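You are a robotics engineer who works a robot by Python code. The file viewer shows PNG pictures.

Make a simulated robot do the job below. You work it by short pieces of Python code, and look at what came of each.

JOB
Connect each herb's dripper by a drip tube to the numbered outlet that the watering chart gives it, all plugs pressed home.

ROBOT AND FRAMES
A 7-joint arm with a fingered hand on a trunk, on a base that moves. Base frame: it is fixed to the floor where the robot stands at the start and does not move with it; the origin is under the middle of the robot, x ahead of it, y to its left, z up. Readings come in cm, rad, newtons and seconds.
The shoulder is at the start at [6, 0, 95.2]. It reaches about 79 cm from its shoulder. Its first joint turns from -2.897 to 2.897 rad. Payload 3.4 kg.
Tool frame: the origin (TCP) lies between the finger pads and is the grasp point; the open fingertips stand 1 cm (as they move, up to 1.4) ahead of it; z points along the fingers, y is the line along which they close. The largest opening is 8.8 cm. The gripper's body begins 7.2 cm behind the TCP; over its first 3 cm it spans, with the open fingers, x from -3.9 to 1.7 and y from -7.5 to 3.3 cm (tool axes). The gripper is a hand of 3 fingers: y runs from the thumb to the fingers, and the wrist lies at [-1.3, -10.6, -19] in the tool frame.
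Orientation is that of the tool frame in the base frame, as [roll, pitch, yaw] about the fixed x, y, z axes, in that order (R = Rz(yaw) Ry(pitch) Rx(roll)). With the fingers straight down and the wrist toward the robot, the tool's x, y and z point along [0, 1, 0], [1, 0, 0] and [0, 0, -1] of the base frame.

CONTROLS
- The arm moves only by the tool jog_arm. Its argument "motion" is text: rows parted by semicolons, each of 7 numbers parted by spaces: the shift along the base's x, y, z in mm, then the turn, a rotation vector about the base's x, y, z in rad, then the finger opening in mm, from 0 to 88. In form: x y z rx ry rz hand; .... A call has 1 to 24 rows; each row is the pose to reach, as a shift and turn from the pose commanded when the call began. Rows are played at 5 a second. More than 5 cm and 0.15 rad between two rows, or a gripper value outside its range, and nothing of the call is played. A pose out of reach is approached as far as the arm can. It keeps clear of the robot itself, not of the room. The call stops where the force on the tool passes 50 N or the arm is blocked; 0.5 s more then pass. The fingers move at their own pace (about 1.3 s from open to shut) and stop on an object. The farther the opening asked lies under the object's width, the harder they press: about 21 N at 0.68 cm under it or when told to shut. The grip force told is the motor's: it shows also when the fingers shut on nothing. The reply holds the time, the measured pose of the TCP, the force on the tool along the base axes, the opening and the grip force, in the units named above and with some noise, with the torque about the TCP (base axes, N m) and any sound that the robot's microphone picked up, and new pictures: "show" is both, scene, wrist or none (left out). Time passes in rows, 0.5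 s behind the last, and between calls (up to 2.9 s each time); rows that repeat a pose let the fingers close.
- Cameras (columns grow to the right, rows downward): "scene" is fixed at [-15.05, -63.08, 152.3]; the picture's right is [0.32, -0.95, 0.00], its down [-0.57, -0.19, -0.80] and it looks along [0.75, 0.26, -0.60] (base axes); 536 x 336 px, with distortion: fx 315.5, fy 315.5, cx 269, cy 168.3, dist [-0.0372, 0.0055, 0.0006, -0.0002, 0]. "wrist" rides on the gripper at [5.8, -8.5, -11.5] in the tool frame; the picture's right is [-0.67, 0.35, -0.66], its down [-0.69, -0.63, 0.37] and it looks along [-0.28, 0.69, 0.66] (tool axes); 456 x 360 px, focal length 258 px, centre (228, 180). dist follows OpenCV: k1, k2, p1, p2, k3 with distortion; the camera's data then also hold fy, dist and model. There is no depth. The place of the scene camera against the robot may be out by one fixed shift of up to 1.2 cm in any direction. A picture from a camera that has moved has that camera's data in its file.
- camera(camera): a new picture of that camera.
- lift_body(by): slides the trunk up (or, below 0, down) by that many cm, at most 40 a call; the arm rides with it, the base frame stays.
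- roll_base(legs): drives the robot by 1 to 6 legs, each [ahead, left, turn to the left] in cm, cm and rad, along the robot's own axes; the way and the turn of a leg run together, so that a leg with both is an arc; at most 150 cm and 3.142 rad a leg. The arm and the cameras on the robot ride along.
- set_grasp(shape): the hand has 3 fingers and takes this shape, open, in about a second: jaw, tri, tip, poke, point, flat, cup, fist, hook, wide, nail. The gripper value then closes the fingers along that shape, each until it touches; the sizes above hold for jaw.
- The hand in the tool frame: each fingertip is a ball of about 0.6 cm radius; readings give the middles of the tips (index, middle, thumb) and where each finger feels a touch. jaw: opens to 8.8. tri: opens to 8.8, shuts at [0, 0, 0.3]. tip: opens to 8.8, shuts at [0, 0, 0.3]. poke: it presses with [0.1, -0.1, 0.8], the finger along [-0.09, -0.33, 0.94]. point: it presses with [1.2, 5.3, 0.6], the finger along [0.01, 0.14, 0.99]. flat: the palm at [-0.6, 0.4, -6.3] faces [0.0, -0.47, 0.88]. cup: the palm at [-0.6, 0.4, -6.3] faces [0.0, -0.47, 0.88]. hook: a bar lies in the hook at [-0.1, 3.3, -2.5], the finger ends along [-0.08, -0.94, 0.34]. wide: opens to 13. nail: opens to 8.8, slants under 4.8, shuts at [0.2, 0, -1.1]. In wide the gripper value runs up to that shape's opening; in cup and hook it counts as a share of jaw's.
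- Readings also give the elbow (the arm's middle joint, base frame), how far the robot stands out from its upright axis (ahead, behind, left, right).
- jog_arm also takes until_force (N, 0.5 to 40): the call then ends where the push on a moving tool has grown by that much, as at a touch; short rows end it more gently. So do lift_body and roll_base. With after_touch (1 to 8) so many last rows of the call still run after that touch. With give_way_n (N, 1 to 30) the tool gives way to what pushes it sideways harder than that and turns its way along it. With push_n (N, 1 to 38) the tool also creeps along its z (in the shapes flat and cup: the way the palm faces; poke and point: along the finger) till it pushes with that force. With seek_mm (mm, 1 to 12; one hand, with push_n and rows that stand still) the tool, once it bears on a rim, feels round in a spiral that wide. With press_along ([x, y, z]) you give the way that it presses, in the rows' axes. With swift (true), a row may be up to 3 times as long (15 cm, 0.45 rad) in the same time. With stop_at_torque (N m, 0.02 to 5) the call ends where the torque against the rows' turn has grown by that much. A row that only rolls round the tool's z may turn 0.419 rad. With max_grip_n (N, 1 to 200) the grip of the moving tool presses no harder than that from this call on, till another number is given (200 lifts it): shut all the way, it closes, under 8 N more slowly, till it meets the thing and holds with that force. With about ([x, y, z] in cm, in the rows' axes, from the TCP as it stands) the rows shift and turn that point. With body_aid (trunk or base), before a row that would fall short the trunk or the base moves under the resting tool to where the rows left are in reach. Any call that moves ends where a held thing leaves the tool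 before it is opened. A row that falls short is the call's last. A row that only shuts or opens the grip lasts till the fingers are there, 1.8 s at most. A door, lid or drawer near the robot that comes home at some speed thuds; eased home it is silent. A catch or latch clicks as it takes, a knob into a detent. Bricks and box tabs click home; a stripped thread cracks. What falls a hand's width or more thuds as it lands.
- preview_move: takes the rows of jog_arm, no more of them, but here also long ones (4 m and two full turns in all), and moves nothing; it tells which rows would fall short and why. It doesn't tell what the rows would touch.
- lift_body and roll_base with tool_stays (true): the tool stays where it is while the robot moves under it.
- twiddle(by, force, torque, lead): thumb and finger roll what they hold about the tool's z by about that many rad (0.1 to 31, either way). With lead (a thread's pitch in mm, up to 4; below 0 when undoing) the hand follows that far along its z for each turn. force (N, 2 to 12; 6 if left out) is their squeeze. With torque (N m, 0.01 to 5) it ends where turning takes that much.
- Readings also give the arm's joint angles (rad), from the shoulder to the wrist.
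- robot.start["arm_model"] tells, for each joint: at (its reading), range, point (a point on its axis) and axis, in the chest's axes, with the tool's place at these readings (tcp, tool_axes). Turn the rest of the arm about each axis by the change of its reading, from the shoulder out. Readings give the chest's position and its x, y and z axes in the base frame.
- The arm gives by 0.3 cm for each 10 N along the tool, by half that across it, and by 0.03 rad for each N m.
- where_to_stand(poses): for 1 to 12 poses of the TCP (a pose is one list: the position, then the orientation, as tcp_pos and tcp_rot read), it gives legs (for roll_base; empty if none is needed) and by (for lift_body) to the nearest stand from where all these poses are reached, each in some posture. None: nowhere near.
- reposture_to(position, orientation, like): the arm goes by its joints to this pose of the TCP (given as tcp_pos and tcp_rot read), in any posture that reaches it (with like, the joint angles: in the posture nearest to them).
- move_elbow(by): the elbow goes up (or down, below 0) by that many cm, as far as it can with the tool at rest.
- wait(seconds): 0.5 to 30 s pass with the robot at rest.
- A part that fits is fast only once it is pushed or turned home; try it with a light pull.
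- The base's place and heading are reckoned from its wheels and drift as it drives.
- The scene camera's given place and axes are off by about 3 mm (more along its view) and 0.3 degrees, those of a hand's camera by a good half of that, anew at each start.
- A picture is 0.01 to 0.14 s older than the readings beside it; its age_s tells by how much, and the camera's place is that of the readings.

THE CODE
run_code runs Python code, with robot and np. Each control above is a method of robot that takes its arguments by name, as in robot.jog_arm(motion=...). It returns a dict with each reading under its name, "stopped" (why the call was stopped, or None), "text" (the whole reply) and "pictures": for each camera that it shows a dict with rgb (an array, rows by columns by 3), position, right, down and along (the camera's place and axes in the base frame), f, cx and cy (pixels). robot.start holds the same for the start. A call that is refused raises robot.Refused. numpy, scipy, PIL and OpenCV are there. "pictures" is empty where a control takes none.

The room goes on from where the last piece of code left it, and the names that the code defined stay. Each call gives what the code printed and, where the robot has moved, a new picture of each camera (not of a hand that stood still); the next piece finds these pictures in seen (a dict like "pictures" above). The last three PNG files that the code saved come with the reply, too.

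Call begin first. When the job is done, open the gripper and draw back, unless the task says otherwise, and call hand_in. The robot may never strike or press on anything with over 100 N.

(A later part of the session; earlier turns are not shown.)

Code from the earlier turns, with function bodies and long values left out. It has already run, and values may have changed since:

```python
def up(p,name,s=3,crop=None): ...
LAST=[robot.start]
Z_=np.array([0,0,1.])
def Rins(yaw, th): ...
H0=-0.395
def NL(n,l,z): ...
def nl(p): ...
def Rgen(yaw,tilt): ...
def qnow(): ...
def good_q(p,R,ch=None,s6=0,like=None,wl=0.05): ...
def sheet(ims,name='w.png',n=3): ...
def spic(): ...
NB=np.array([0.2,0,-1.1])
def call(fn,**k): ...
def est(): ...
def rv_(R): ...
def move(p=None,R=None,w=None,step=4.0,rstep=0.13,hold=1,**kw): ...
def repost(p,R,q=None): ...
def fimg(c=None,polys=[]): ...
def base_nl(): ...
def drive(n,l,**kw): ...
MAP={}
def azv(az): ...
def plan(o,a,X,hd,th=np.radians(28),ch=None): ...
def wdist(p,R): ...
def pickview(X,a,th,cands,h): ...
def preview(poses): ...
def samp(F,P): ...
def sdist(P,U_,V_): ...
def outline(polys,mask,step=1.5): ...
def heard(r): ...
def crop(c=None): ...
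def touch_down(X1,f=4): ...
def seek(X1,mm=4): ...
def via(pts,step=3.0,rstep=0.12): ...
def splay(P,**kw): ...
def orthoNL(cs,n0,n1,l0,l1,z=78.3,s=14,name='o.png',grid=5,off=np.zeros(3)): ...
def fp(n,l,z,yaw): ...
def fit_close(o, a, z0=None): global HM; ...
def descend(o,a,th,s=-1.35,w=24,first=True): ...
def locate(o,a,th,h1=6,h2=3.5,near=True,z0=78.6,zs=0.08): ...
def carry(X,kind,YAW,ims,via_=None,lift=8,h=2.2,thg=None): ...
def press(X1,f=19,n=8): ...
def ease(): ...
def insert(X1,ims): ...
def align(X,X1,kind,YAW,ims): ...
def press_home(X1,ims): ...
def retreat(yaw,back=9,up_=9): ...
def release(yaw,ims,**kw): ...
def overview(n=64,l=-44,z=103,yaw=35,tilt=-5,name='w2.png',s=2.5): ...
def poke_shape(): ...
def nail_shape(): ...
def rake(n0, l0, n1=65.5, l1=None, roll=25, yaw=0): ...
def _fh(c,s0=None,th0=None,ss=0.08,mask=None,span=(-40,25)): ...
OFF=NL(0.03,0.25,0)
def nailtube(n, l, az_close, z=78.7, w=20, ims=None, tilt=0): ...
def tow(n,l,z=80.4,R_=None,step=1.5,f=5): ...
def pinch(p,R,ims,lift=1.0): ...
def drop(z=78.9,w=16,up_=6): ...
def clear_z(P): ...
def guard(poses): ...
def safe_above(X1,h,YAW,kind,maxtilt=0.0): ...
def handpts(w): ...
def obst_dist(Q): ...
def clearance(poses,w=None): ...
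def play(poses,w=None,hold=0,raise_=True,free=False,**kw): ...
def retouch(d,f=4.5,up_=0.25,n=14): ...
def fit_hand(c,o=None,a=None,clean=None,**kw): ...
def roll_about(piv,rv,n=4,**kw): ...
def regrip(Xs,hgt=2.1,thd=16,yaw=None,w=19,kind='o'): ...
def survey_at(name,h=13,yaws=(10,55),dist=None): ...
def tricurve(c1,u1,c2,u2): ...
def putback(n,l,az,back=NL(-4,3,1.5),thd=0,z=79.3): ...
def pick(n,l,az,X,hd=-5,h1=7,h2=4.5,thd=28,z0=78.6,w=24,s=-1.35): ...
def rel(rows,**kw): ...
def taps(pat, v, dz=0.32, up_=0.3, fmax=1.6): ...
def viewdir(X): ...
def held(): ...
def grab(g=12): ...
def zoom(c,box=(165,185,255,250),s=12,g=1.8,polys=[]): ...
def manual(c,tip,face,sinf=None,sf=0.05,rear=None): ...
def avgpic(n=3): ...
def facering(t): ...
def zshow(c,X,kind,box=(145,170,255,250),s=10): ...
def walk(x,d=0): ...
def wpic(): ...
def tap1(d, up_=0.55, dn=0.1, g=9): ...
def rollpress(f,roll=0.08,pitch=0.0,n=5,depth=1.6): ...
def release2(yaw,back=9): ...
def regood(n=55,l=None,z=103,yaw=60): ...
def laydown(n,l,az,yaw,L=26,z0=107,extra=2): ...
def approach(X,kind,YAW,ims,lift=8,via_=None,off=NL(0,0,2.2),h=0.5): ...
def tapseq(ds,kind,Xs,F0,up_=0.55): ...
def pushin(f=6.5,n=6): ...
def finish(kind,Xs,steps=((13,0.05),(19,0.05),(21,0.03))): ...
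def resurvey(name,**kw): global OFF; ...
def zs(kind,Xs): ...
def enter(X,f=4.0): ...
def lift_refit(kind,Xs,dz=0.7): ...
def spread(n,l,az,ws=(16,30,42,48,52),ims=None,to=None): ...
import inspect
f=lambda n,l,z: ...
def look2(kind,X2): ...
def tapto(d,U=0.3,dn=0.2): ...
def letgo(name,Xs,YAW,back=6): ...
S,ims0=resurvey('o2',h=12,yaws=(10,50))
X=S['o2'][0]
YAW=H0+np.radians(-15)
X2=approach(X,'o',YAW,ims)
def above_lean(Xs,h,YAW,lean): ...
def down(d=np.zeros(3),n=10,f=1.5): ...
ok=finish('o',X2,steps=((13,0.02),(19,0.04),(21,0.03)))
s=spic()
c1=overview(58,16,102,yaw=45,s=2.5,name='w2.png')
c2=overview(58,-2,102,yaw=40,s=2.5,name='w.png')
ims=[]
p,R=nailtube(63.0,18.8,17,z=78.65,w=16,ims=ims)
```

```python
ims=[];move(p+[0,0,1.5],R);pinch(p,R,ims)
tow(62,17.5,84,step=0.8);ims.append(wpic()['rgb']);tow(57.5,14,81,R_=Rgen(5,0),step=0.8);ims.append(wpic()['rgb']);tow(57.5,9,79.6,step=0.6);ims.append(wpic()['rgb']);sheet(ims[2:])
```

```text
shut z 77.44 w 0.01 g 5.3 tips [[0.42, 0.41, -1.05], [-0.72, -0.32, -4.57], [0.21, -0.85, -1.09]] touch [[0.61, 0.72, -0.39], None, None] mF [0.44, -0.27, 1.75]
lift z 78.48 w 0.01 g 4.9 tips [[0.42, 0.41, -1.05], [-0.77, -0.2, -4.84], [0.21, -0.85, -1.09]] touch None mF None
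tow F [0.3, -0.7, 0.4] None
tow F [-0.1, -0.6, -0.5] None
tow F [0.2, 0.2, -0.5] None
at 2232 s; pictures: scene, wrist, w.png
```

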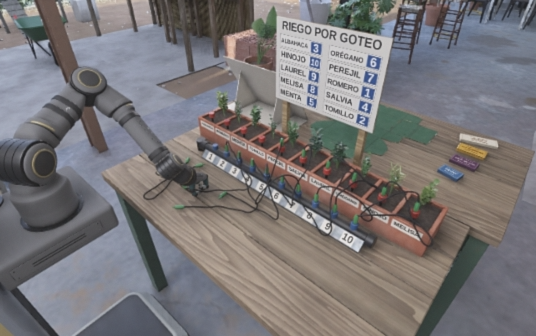

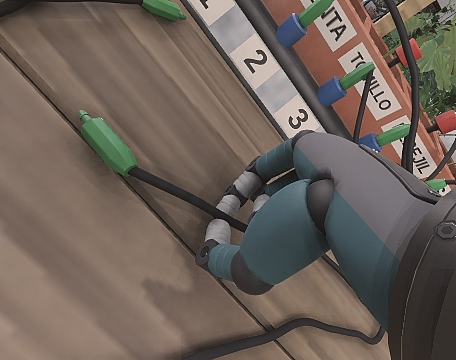

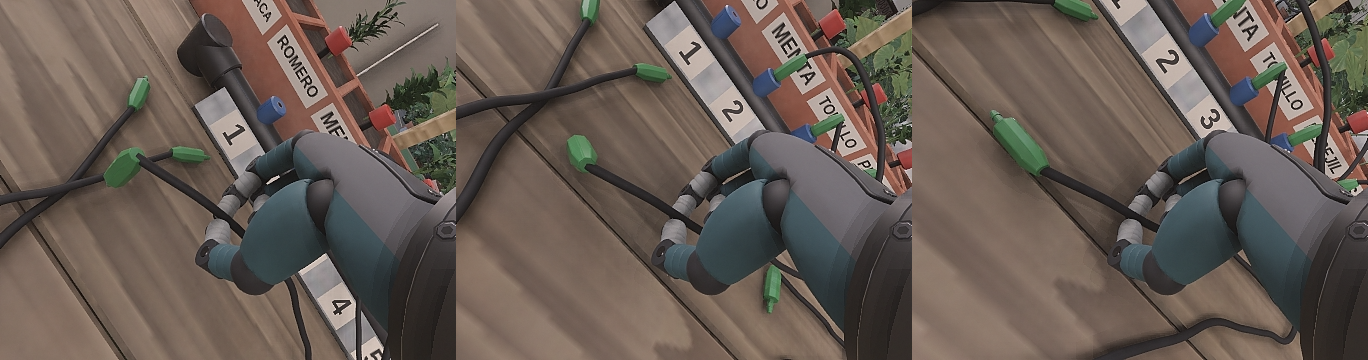

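```python
drop();c=overview(58,4,101,yaw=40,s=2.5,name='w2.png');orthoNL([c],45,80,-20,35,z=78.3,s=18,name='o.png')
for nm in ('d4',):
    Xd=MAP[nm]+OFF;R1=Rins(H0+np.radians(-22),np.radians(28));print(nm,wdist(Xd+1.2*Z_-R1@NB,R1))
print(base_nl())
```

```text
[66.83 28.68 78.65] az 39 148 len 4.0
[67.8  22.37 78.65] az -27 182 len 4.0
[54.18 13.22 78.65] az 50 420 len 4.1
[62.06  2.5  78.65] az -174 303 len 4.3
d4 54.10616907462908
(array([11.15, 17.12]), -0.394)
at 2237 s; pictures: scene, wrist, w2.png, o.png
```

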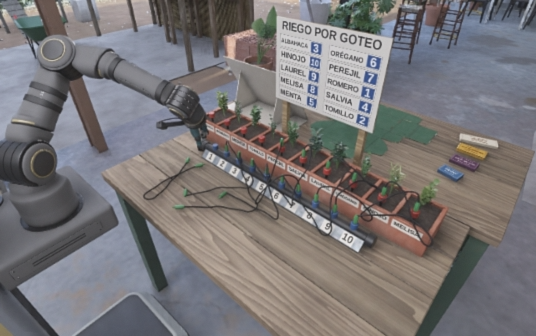

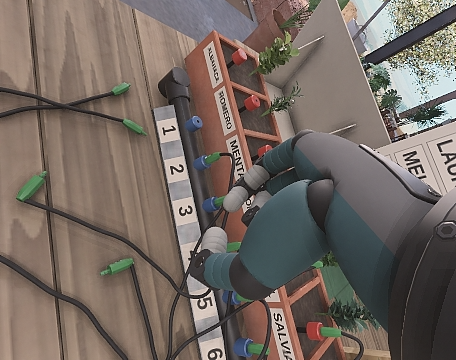

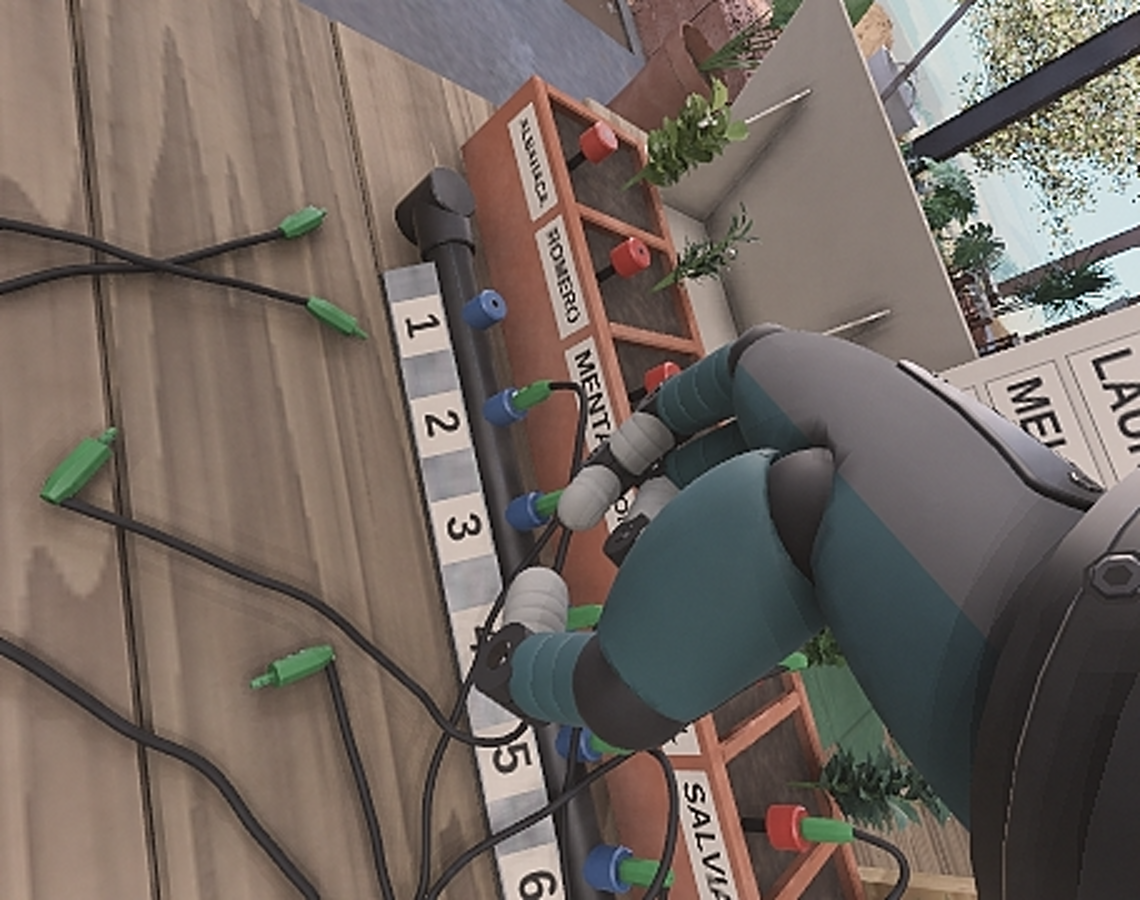

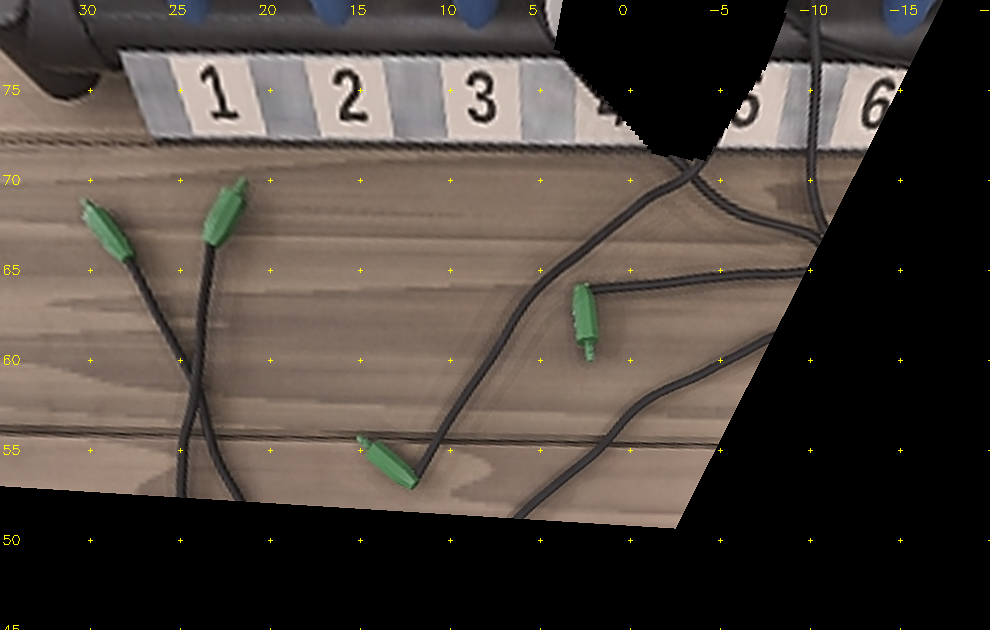

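```python
splay(via([(NL(56,10,103),Rgen(40,0))]));drive(3.5,4)
c=overview(48,14,100,yaw=45,s=2.5,name='w2.png');orthoNL([c],37,62,5,35,z=78.25,s=28,name='o.png');print(qnow())
```

```text
base (array([3.99, 4.08]), -0.386) None
[66.93 28.91 78.65] az 36 95 len 3.9
[67.95 22.56 78.65] az -24 118 len 3.9
[54.28 13.44 78.65] az 49 271 len 4.1
[48.43  9.27 78.65] az 135 424 len 4.3
[62.14  2.68 78.65] az -176 228 len 4.3
[-1.47  0.79 -1.64  2.22 -1.54 -1.09  1.38]
at 2242 s; pictures: scene, wrist, w2.png, o.png
```

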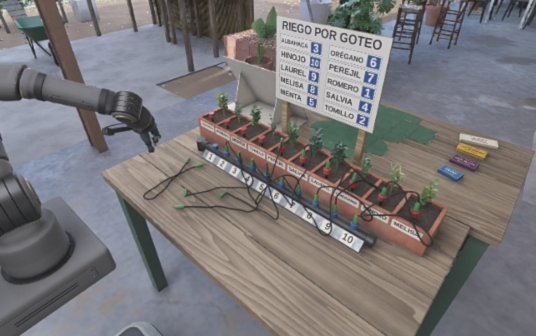

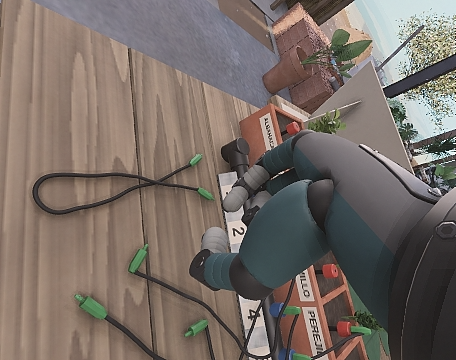

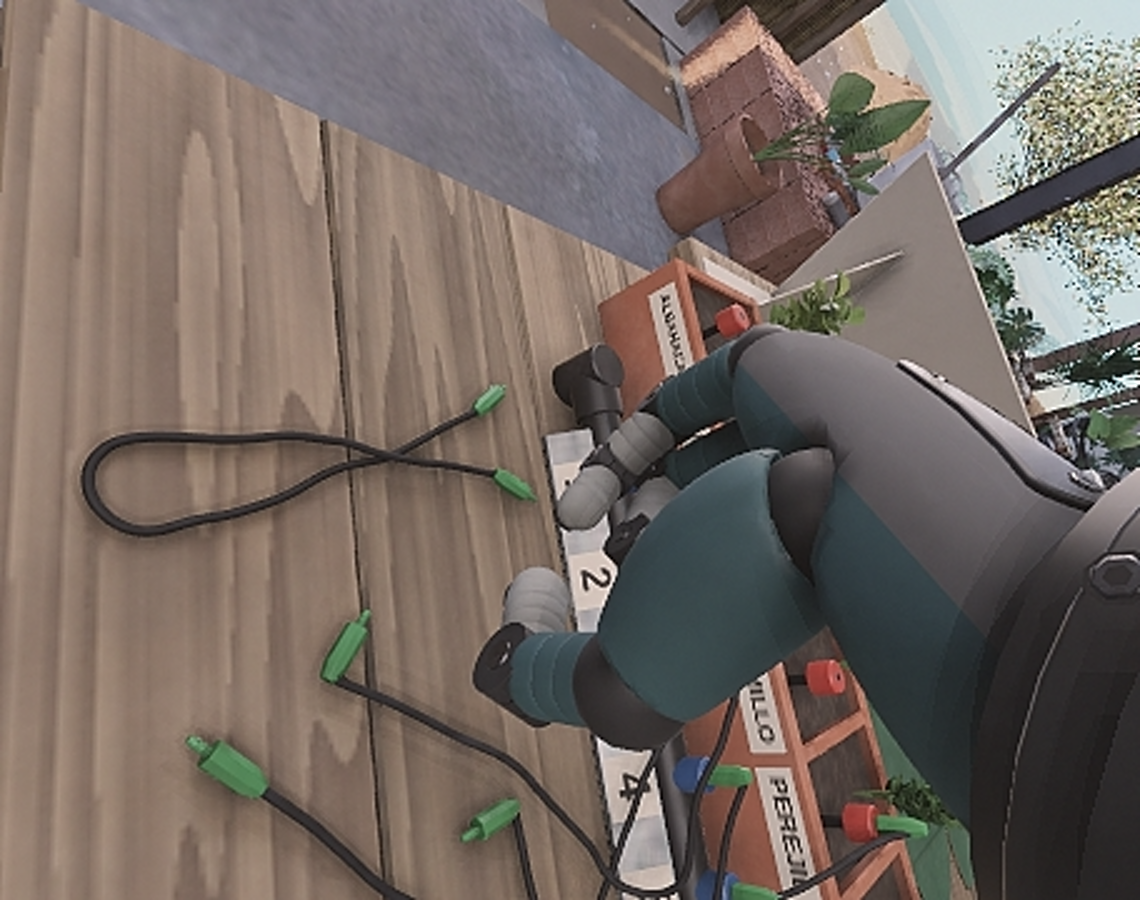

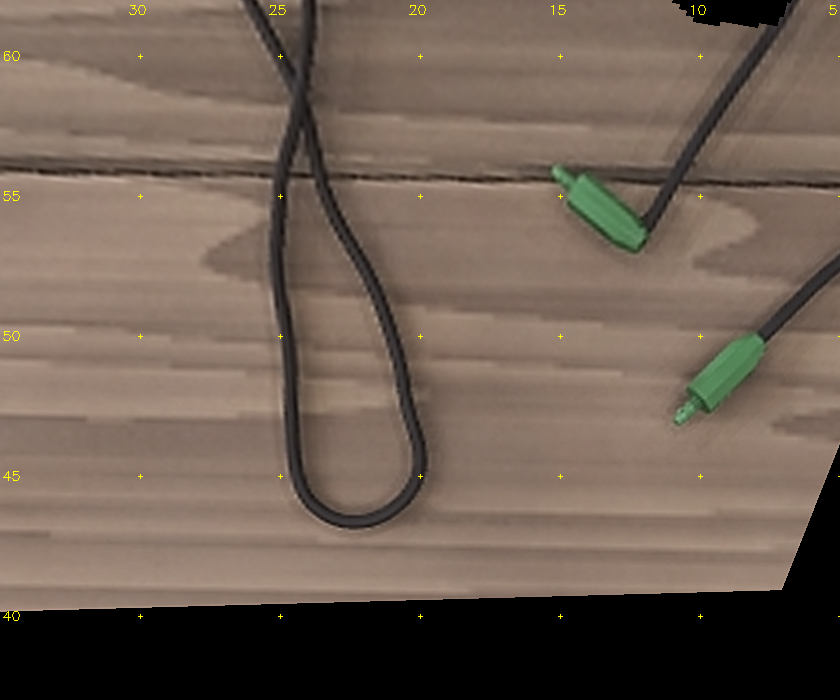

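```python
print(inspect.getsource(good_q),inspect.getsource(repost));print(nl(np.array(LAST[0]['elbow'])))
r=call('move_elbow',by=15);print(qnow(),nl(np.array(r['elbow'])))
```

```text
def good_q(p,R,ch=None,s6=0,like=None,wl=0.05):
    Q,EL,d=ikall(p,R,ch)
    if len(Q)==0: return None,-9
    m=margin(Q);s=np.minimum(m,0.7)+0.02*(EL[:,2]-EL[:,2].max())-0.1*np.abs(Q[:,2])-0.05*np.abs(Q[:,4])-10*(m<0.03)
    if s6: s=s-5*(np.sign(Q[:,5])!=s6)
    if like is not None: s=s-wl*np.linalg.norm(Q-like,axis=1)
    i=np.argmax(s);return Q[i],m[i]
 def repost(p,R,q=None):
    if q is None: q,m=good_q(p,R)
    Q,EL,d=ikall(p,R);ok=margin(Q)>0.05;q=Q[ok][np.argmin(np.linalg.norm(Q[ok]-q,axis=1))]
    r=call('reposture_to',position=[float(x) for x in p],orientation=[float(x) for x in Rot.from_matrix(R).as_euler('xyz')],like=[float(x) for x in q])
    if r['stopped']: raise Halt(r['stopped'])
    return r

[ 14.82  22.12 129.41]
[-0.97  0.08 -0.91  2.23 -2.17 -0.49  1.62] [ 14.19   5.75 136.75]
at 2244 s; pictures: scene, wrist
```

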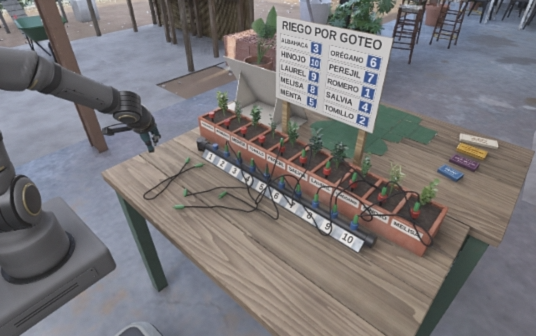

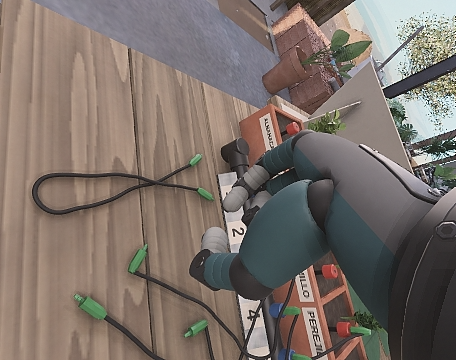

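```python
ims=[];p,R=nailtube(43.4,22.25,8,z=78.65,w=16,ims=ims);print(qnow());sheet(ims)
```

```text
[-1.27  0.84 -0.77  2.29 -0.38 -0.4   1.11]
at 2247 s; pictures: scene, wrist, w.png
```

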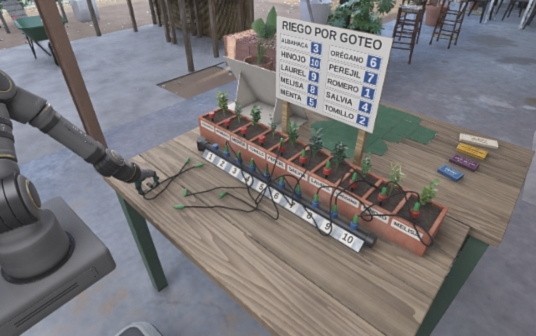

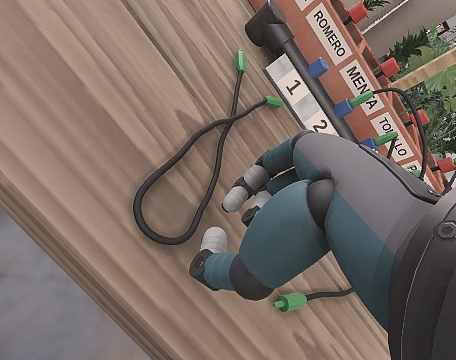

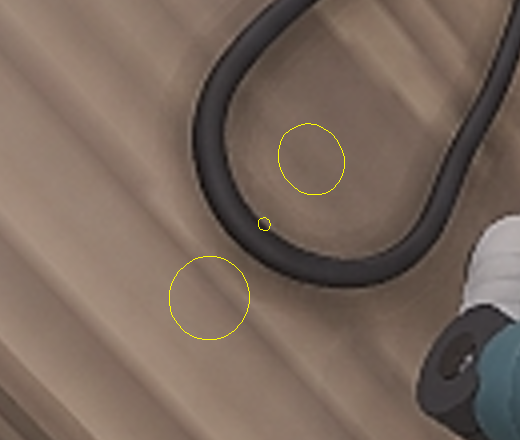

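```python
ims=[];move(p+[0,0,1.5],R);pinch(p,R,ims)
tow(45,22.5,88,step=1.0);ims.append(fimg());sheet(ims)
tow(52,24,100,R_=Rgen(25,0),step=1.0);tow(56,25,109,R_=Rgen(45,0),step=1.0);move(hold=3);print(qnow());up(spic(),'s.png',4,(90,50,290,240))
```

```text
shut z 77.63 w 0.01 g 4.9 tips [[0.44, 0.48, -1.01], [-0.73, -0.18, -4.81], [0.24, -0.75, -1.17]] touch [[0.6, 0.26, -0.38], None, None] mF [0.26, -0.51, 2.52]
lift z 78.59 w 0.01 g 4.9 tips [[0.44, 0.48, -1.01], [-0.73, -0.18, -4.81], [0.24, -0.75, -1.17]] touch None mF None
tow F [-0.2, 0.7, -0.3] None
tow F [0.5, -0.5, 0.7] None
tow F [-0.4, 0.1, -0.5] None
[ 0.46  0.48  0.96  1.6  -0.21  0.65 -0.32]
at 2265 s; pictures: scene, wrist, w.png, s.png
```

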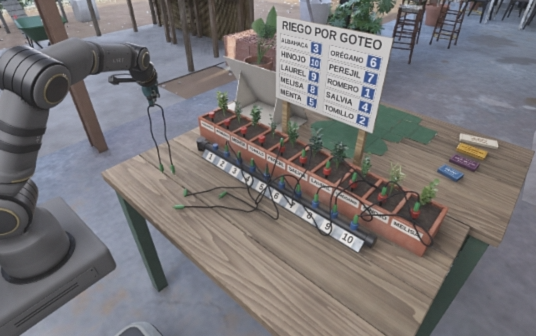

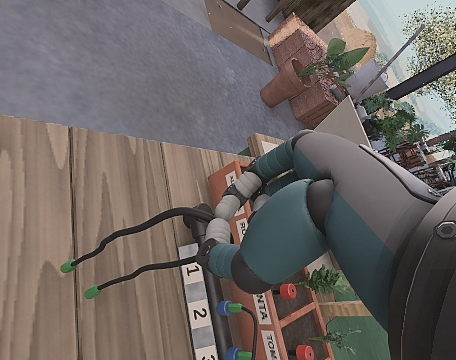

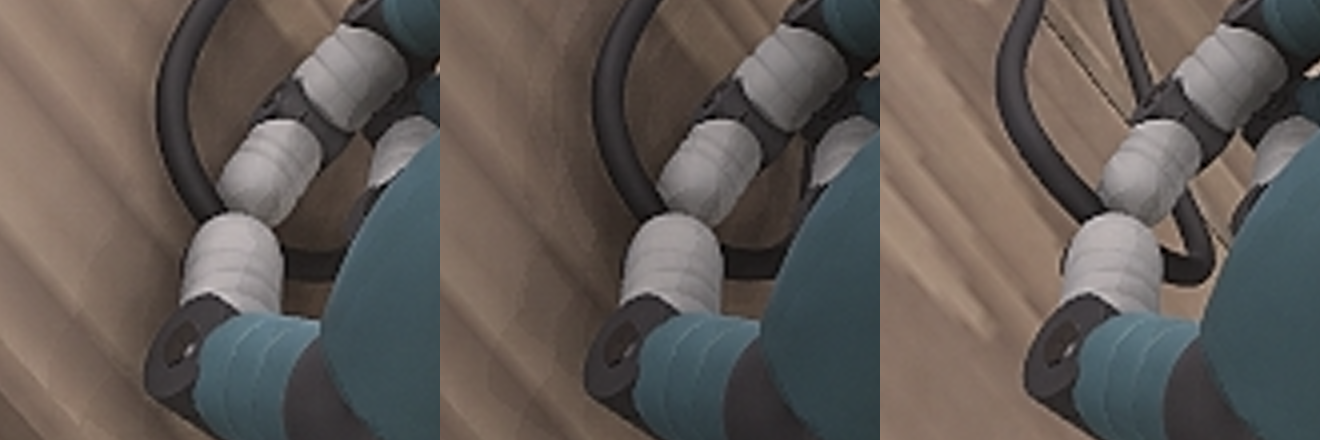

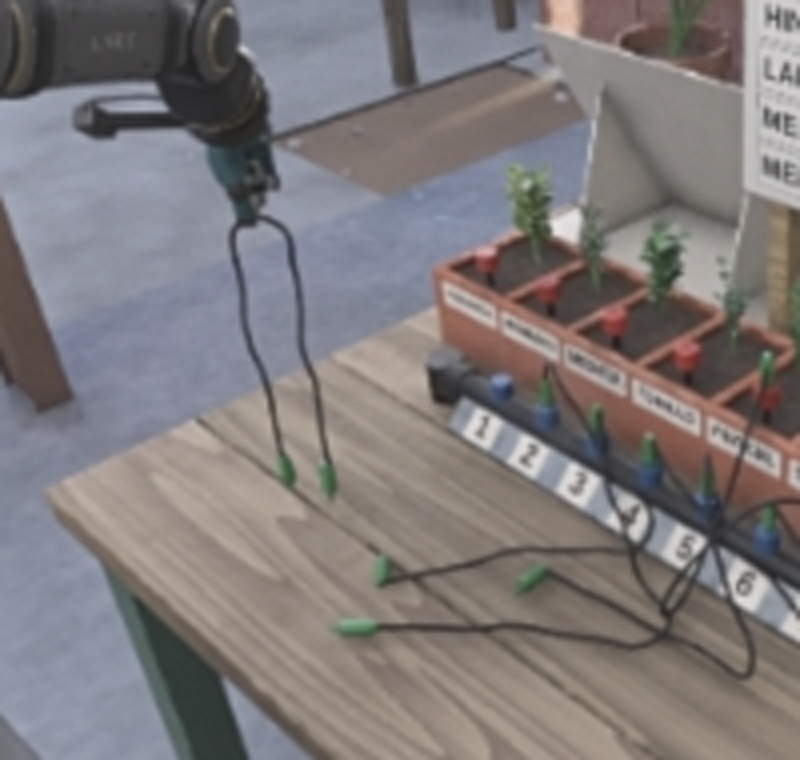

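```python
laydown(49.5,44,90,90,L=26,z0=108,extra=3.5);s2=spic()
up(s2,'s.png',4,(80,90,280,260))
```

```text
[-0.1   0.93  1.04  1.04 -0.34  1.02 -0.76]
[ 0.75  1.3   0.92  1.68 -0.46  0.62 -1.45]
at 2276 s; pictures: scene, wrist, s.png
```

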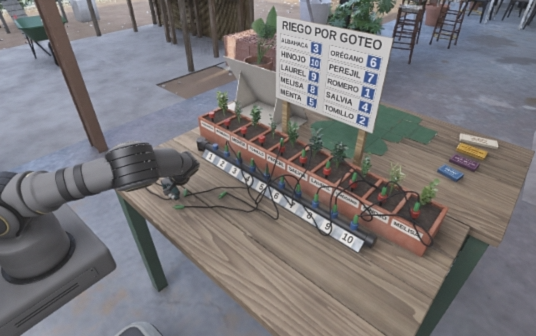

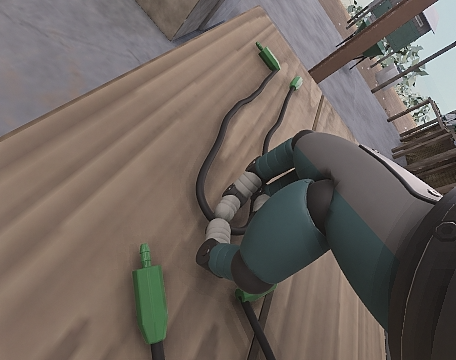

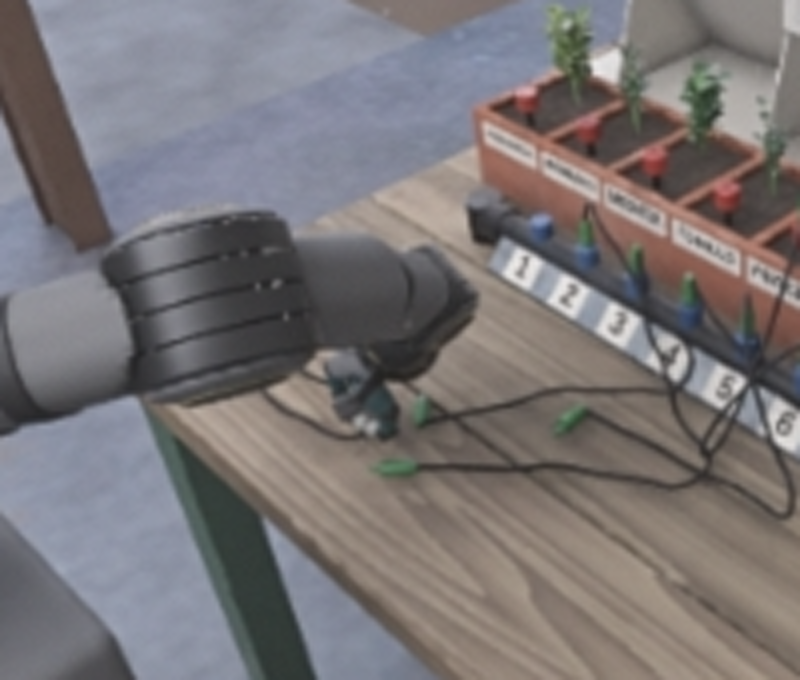

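```python
drop();splay(via([(NL(52,12,103),Rgen(60,0))]));regood(52,12,103,60)
drive(11,8)
c1=overview(54,22,102,yaw=50,s=2.5,name='w2.png');c2=overview(58,0,102,yaw=40,s=2.5,name='w.png');orthoNL([c1,c2],38,80,-20,48,z=78.3,s=17,name='o.png');print(qnow())
```

```text
q [-0.61  0.33 -0.77  1.87 -2.12 -1.    1.43] 0.6977998448046401
[-0.6   0.34 -0.76  1.86 -2.12 -1.    1.44]
base (array([10.45,  8.53]), -0.388) None
[50.58 39.66 78.65] az 84 261 len 4.1
[46.12 37.58 78.65] az 2 328 len 2.8
[54.26 13.56 78.65] az 48 425 len 3.8
[54.08 13.37 78.65] az 50 382 len 4.2
[61.98  2.6  78.65] az -174 272 len 4.3
[-0.4   0.32 -0.91  1.96 -2.06 -0.93  1.31]
at 2290 s; pictures: scene, wrist, w2.png, w.png, o.png
```

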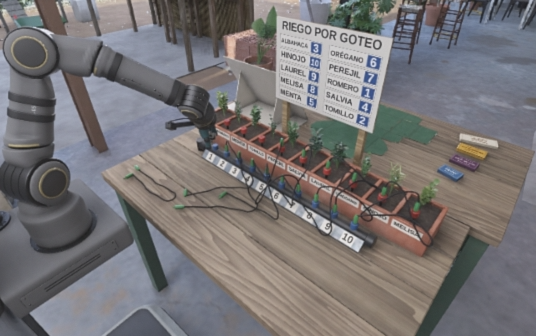

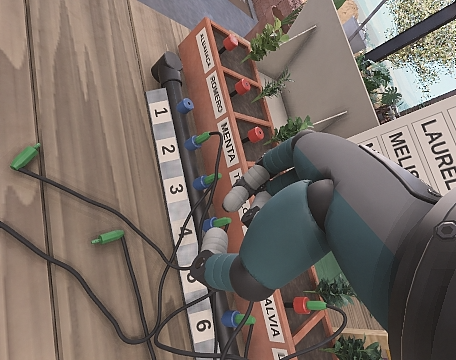

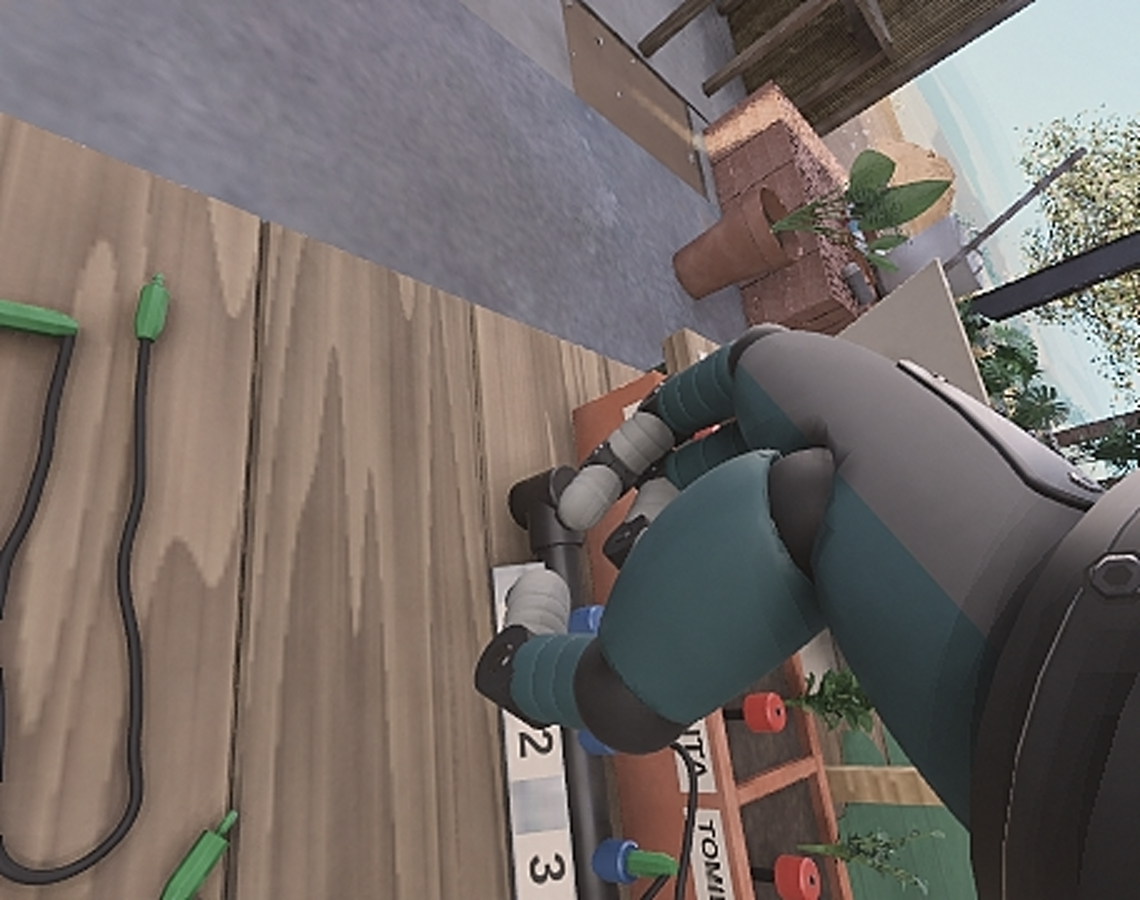

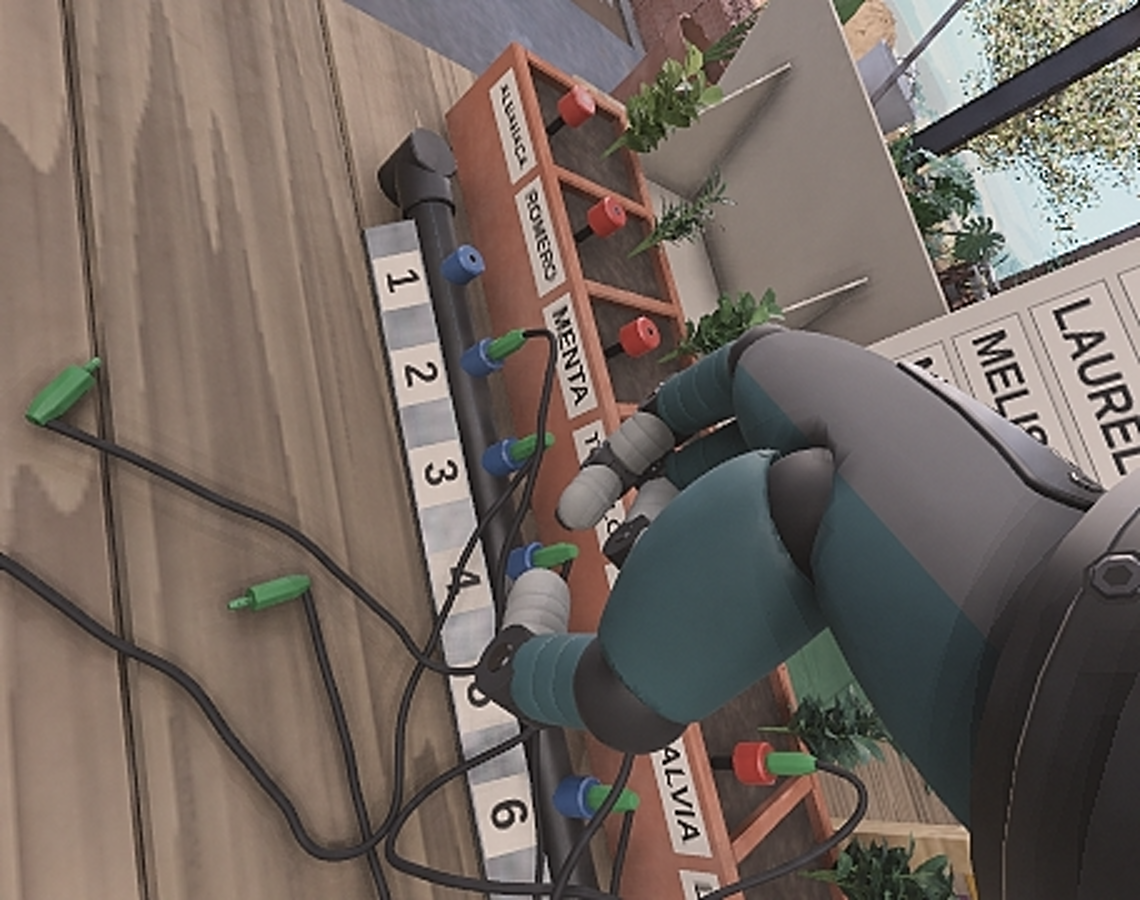

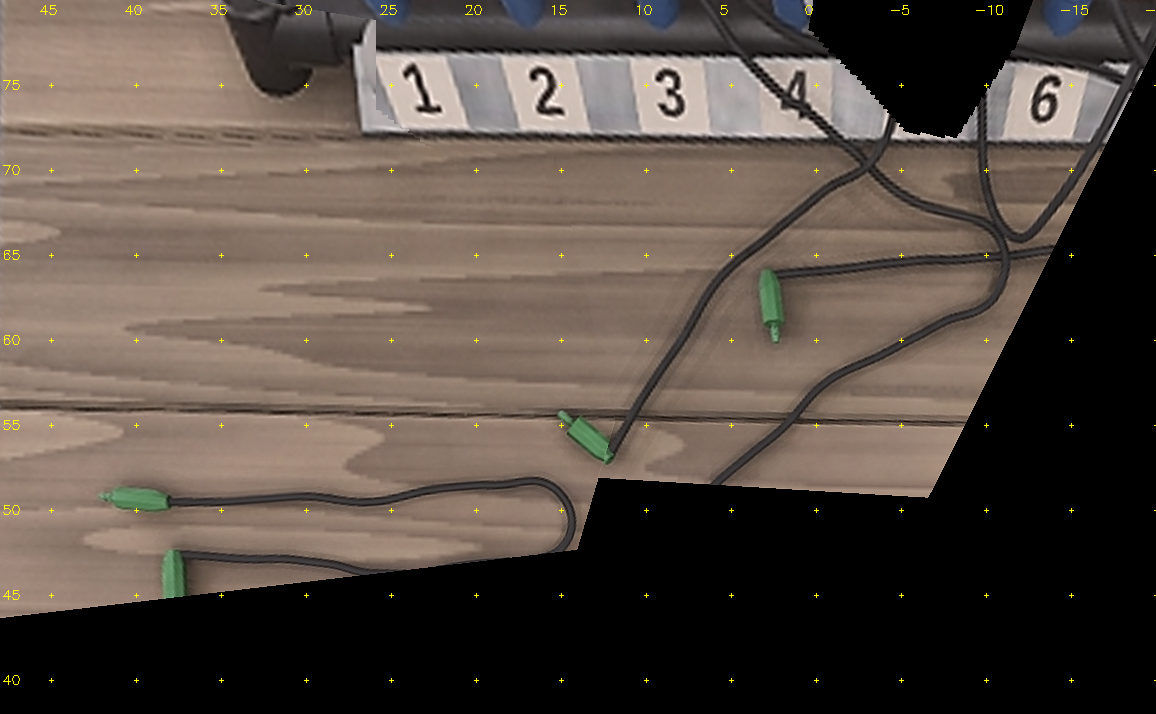

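```python
ims=[];p,R=nailtube(57.4,9.45,58,z=78.65,w=16,ims=ims);print(qnow());sheet(ims)
```

```text
[-0.23  0.92 -0.53  1.8  -1.59 -0.95  0.8 ]
at 2293 s; pictures: scene, wrist, w.png
```

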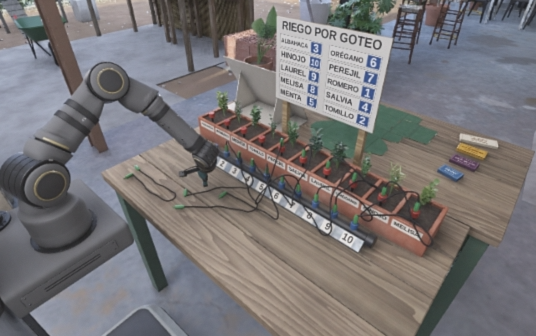

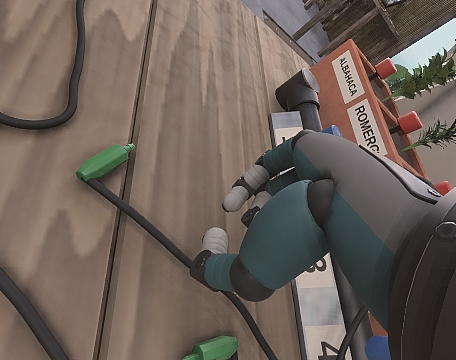

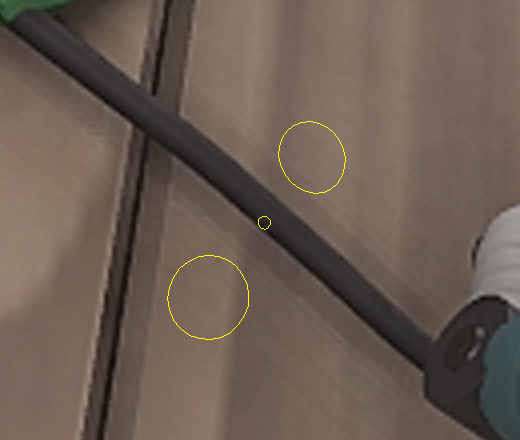

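```python
ims=[];p=p+0.15*R[:,1];move(p+[0,0,1.5],R);pinch(p,R,ims)
tow(57.5,10,85,step=0.8);tow(60.5,25,85,R_=Rgen(20,0),step=1.0);move(hold=3);ims.append(wpic()['rgb'])
tow(61,24,82.3,step=0.5);tow(62,20.5,79.8,step=0.4);ims.append(wpic()['rgb']);tow(62.6,18.5,79.3,step=0.4);ims.append(wpic()['rgb']);sheet(ims[2:])
```

```text
shut z 77.48 w 0.13 g 5.6 tips [[0.28, 0.61, -0.99], [-0.72, -0.21, -4.75], [0.12, -0.96, -1.07]] touch [[0.64, 0.58, -0.39], None, None] mF [0.81, -0.01, 1.95]
lift z 78.60 w 0.12 g 4.7 tips [[0.28, 0.61, -0.99], [-0.72, -0.21, -4.75], [0.12, -0.96, -1.07]] touch None mF None
tow F [0.2, 0.7, -0.5] None
tow F [-0.1, -1.4, -0.3] None
tow F [0.1, -0.1, -0.1] None
tow F [0.0, 0.0, 0.0] None
tow F [0.2, -0.5, -0.6] None
at 2314 s; pictures: scene, wrist, w.png
```

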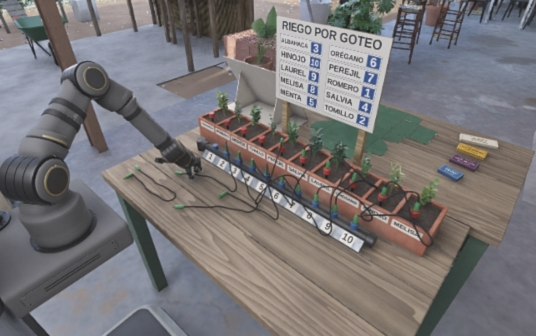

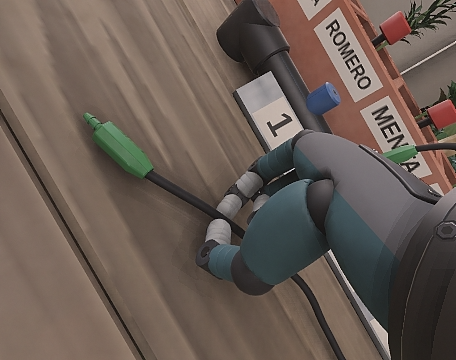

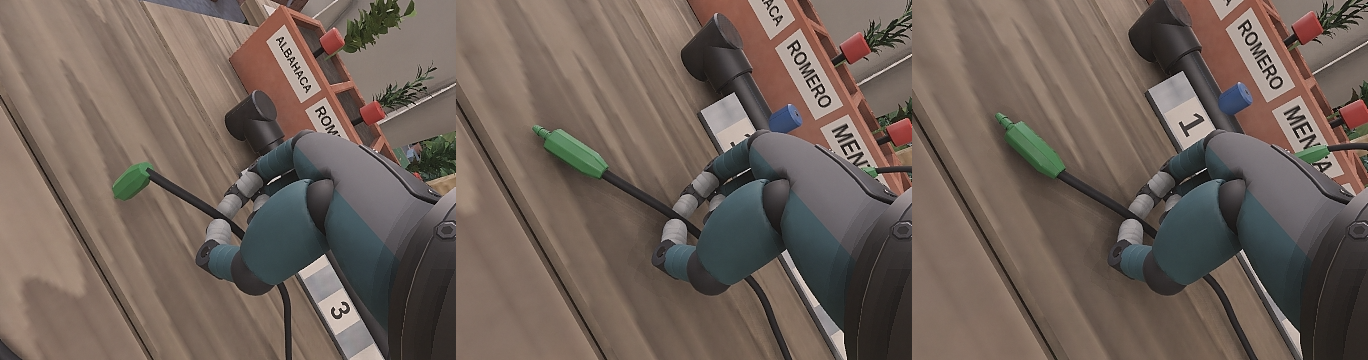

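```python
drop(z=78.7);splay(via([(NL(66,12,100),Rgen(20,-10))]))
S,ims0=survey_at('d4',h=12,yaws=(10,50));X=S['d4'][0];print(nl(X));SV=dict(S);OFF=np.mean([S[k][0]-MAP[k] for k in S if S[k][2]>1 and S[k][1]<0.12],0)*[1,1,0]
c=overview(60,12,101,yaw=40,s=2.5,name='w2.png');sheet(ims0,n=2)
```

```text
Traceback (most recent call last):
  File "code344", line 2, in <module>
    S,ims0=survey_at('d4',h=12,yaws=(10,50));X=S['d4'][0];print(nl(X));SV=dict(S);OFF=np.mean([S[k][0]-MAP[k] for k in S if S[k][2]>1 and S[k][1]<0.12],0)*[1,1,0]
           ~~~~~~~~~^^^^^^^^^^^^^^^^^^^^^^^^
  File "code161", line 4, in survey_at
    R=Rgen(yw,-15);splay(via([(viewz(X,R,(150,190),h),R)]),w=24,hold=1);vs.append(wpic())
                   ~~~~~^^^^^^^^^^^^^^^^^^^^^^^^^^^^^^^^^^^^^^^^^^^^^^^
  File "code81", line 4, in splay
    if 'every row' not in t: raise Halt(t)
                             ^^^^^^^^^^^^^
Halt: would fall short: row 6 (row 6: the arm is stretched; short by 0.4 cm and 0.052 rad; no clear posture reaches the last pose from here; it does with the base 10.0 cm ahead and 0.0 to the left; it does with the tool turned by [-0.157, -0.489, 0.087] rad about the base axes; with body_aid the robot looks for a place from which the rows are in reach)
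at 2321 s; pictures: scene, wrist
```

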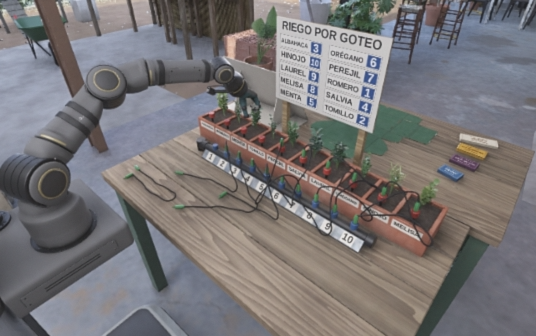

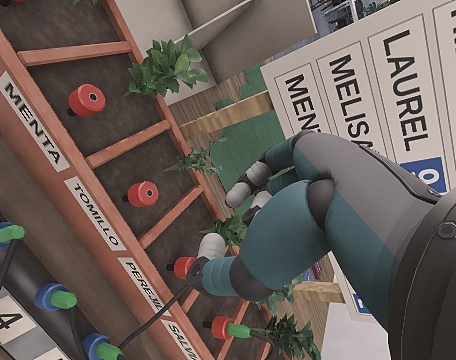

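```python
S,ims0=resurvey('d4',h=12,yaws=(0,32));X=S['d4'][0];print(nl(X));SV=dict(S)
c=overview(60,12,101,yaw=40,s=2.5,name='w2.png');sheet(ims0,n=2)
for hd in (-22,-10,0):
    R1=Rins(H0+np.radians(hd),np.radians(30));print(hd,wdist(X+1.2*Z_-R1@NB,R1),wdist(X+1.2*Z_-Rins(H0+np.radians(hd),np.radians(48))@NB,Rins(H0+np.radians(hd),np.radians(48))))
```

```text
d3 2 [85.93 14.92 90.36] d [-0.06 -0.6   0.01] e 0.021 r 1.21
o4 1 [76.04  0.9  84.1 ] d [-0.08 -0.48 -0.  ] e 0.103 r 1.06
d4 2 [85.73  5.1  90.36] d [-0.08 -0.54  0.01] e 0.022 r 1.21
OFF [-0.07 -0.57  0.  ]
[85.73  5.1  90.36]
[59.68 24.65 78.65] az 112 336 len 4.2
[62.15  2.6  78.65] az -176 408 len 4.2
-22 52.52548615657261 55.74419739640538
-10 54.37491811245632 57.71688405803424
0 56.52986184760153 59.78566088782385
at 2327 s; pictures: scene, wrist, w2.png, w.png
```

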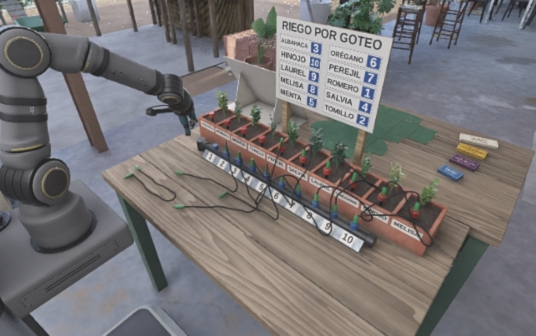

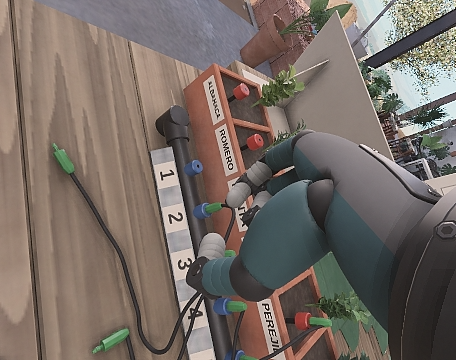

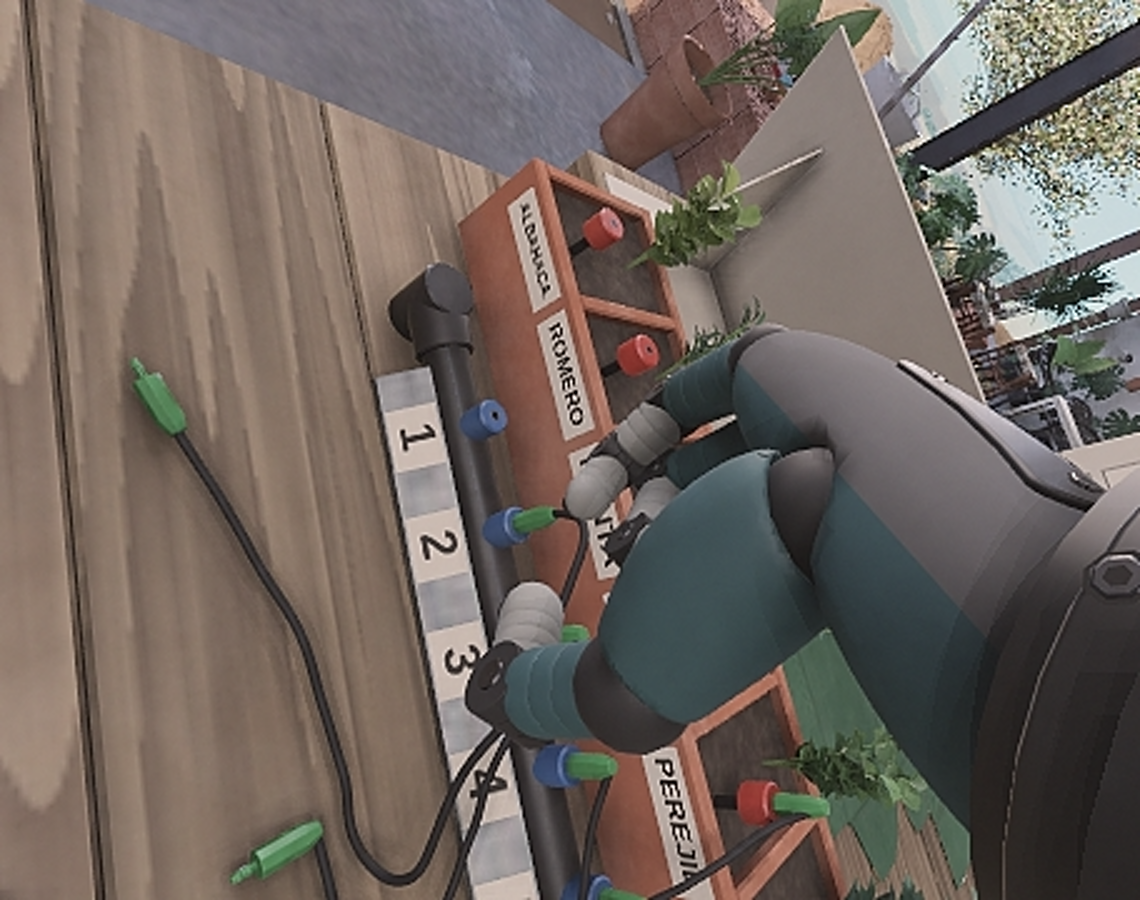

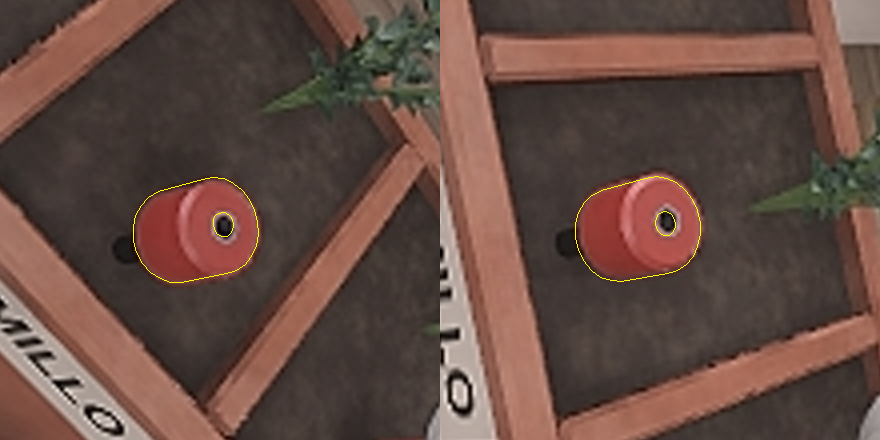

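```python
YAW=H0+np.radians(-27)
ims=pick(59.68,24.65,112,X,hd=-27,w=24,s=-1.5,thd=30);sheet(ims)
```

```text
plan 0.4646146863258697 [-0.08  0.87 -0.01  1.88 -1.29 -0.63  1.29] (np.float64(0.68), np.float64(0.43), array([-0.09,  1.17, -0.34,  1.17, -0.63, -0.59, -0.54]))
now [-0.47  0.21 -0.6   2.02 -2.18 -0.62  1.62]
plug [59.31 25.82 78.53] az 112 pitch 0.01 e 0.033
close fit d [-0.1  -0.13  0.  ] e 0.014
down: tips z 78.75 touch [None, [-0.88, 0.22, -1.99], None] F [1.4, -0.3, 0.4] True
every row is in reach
at 2336 s; pictures: scene, wrist, w.png
```

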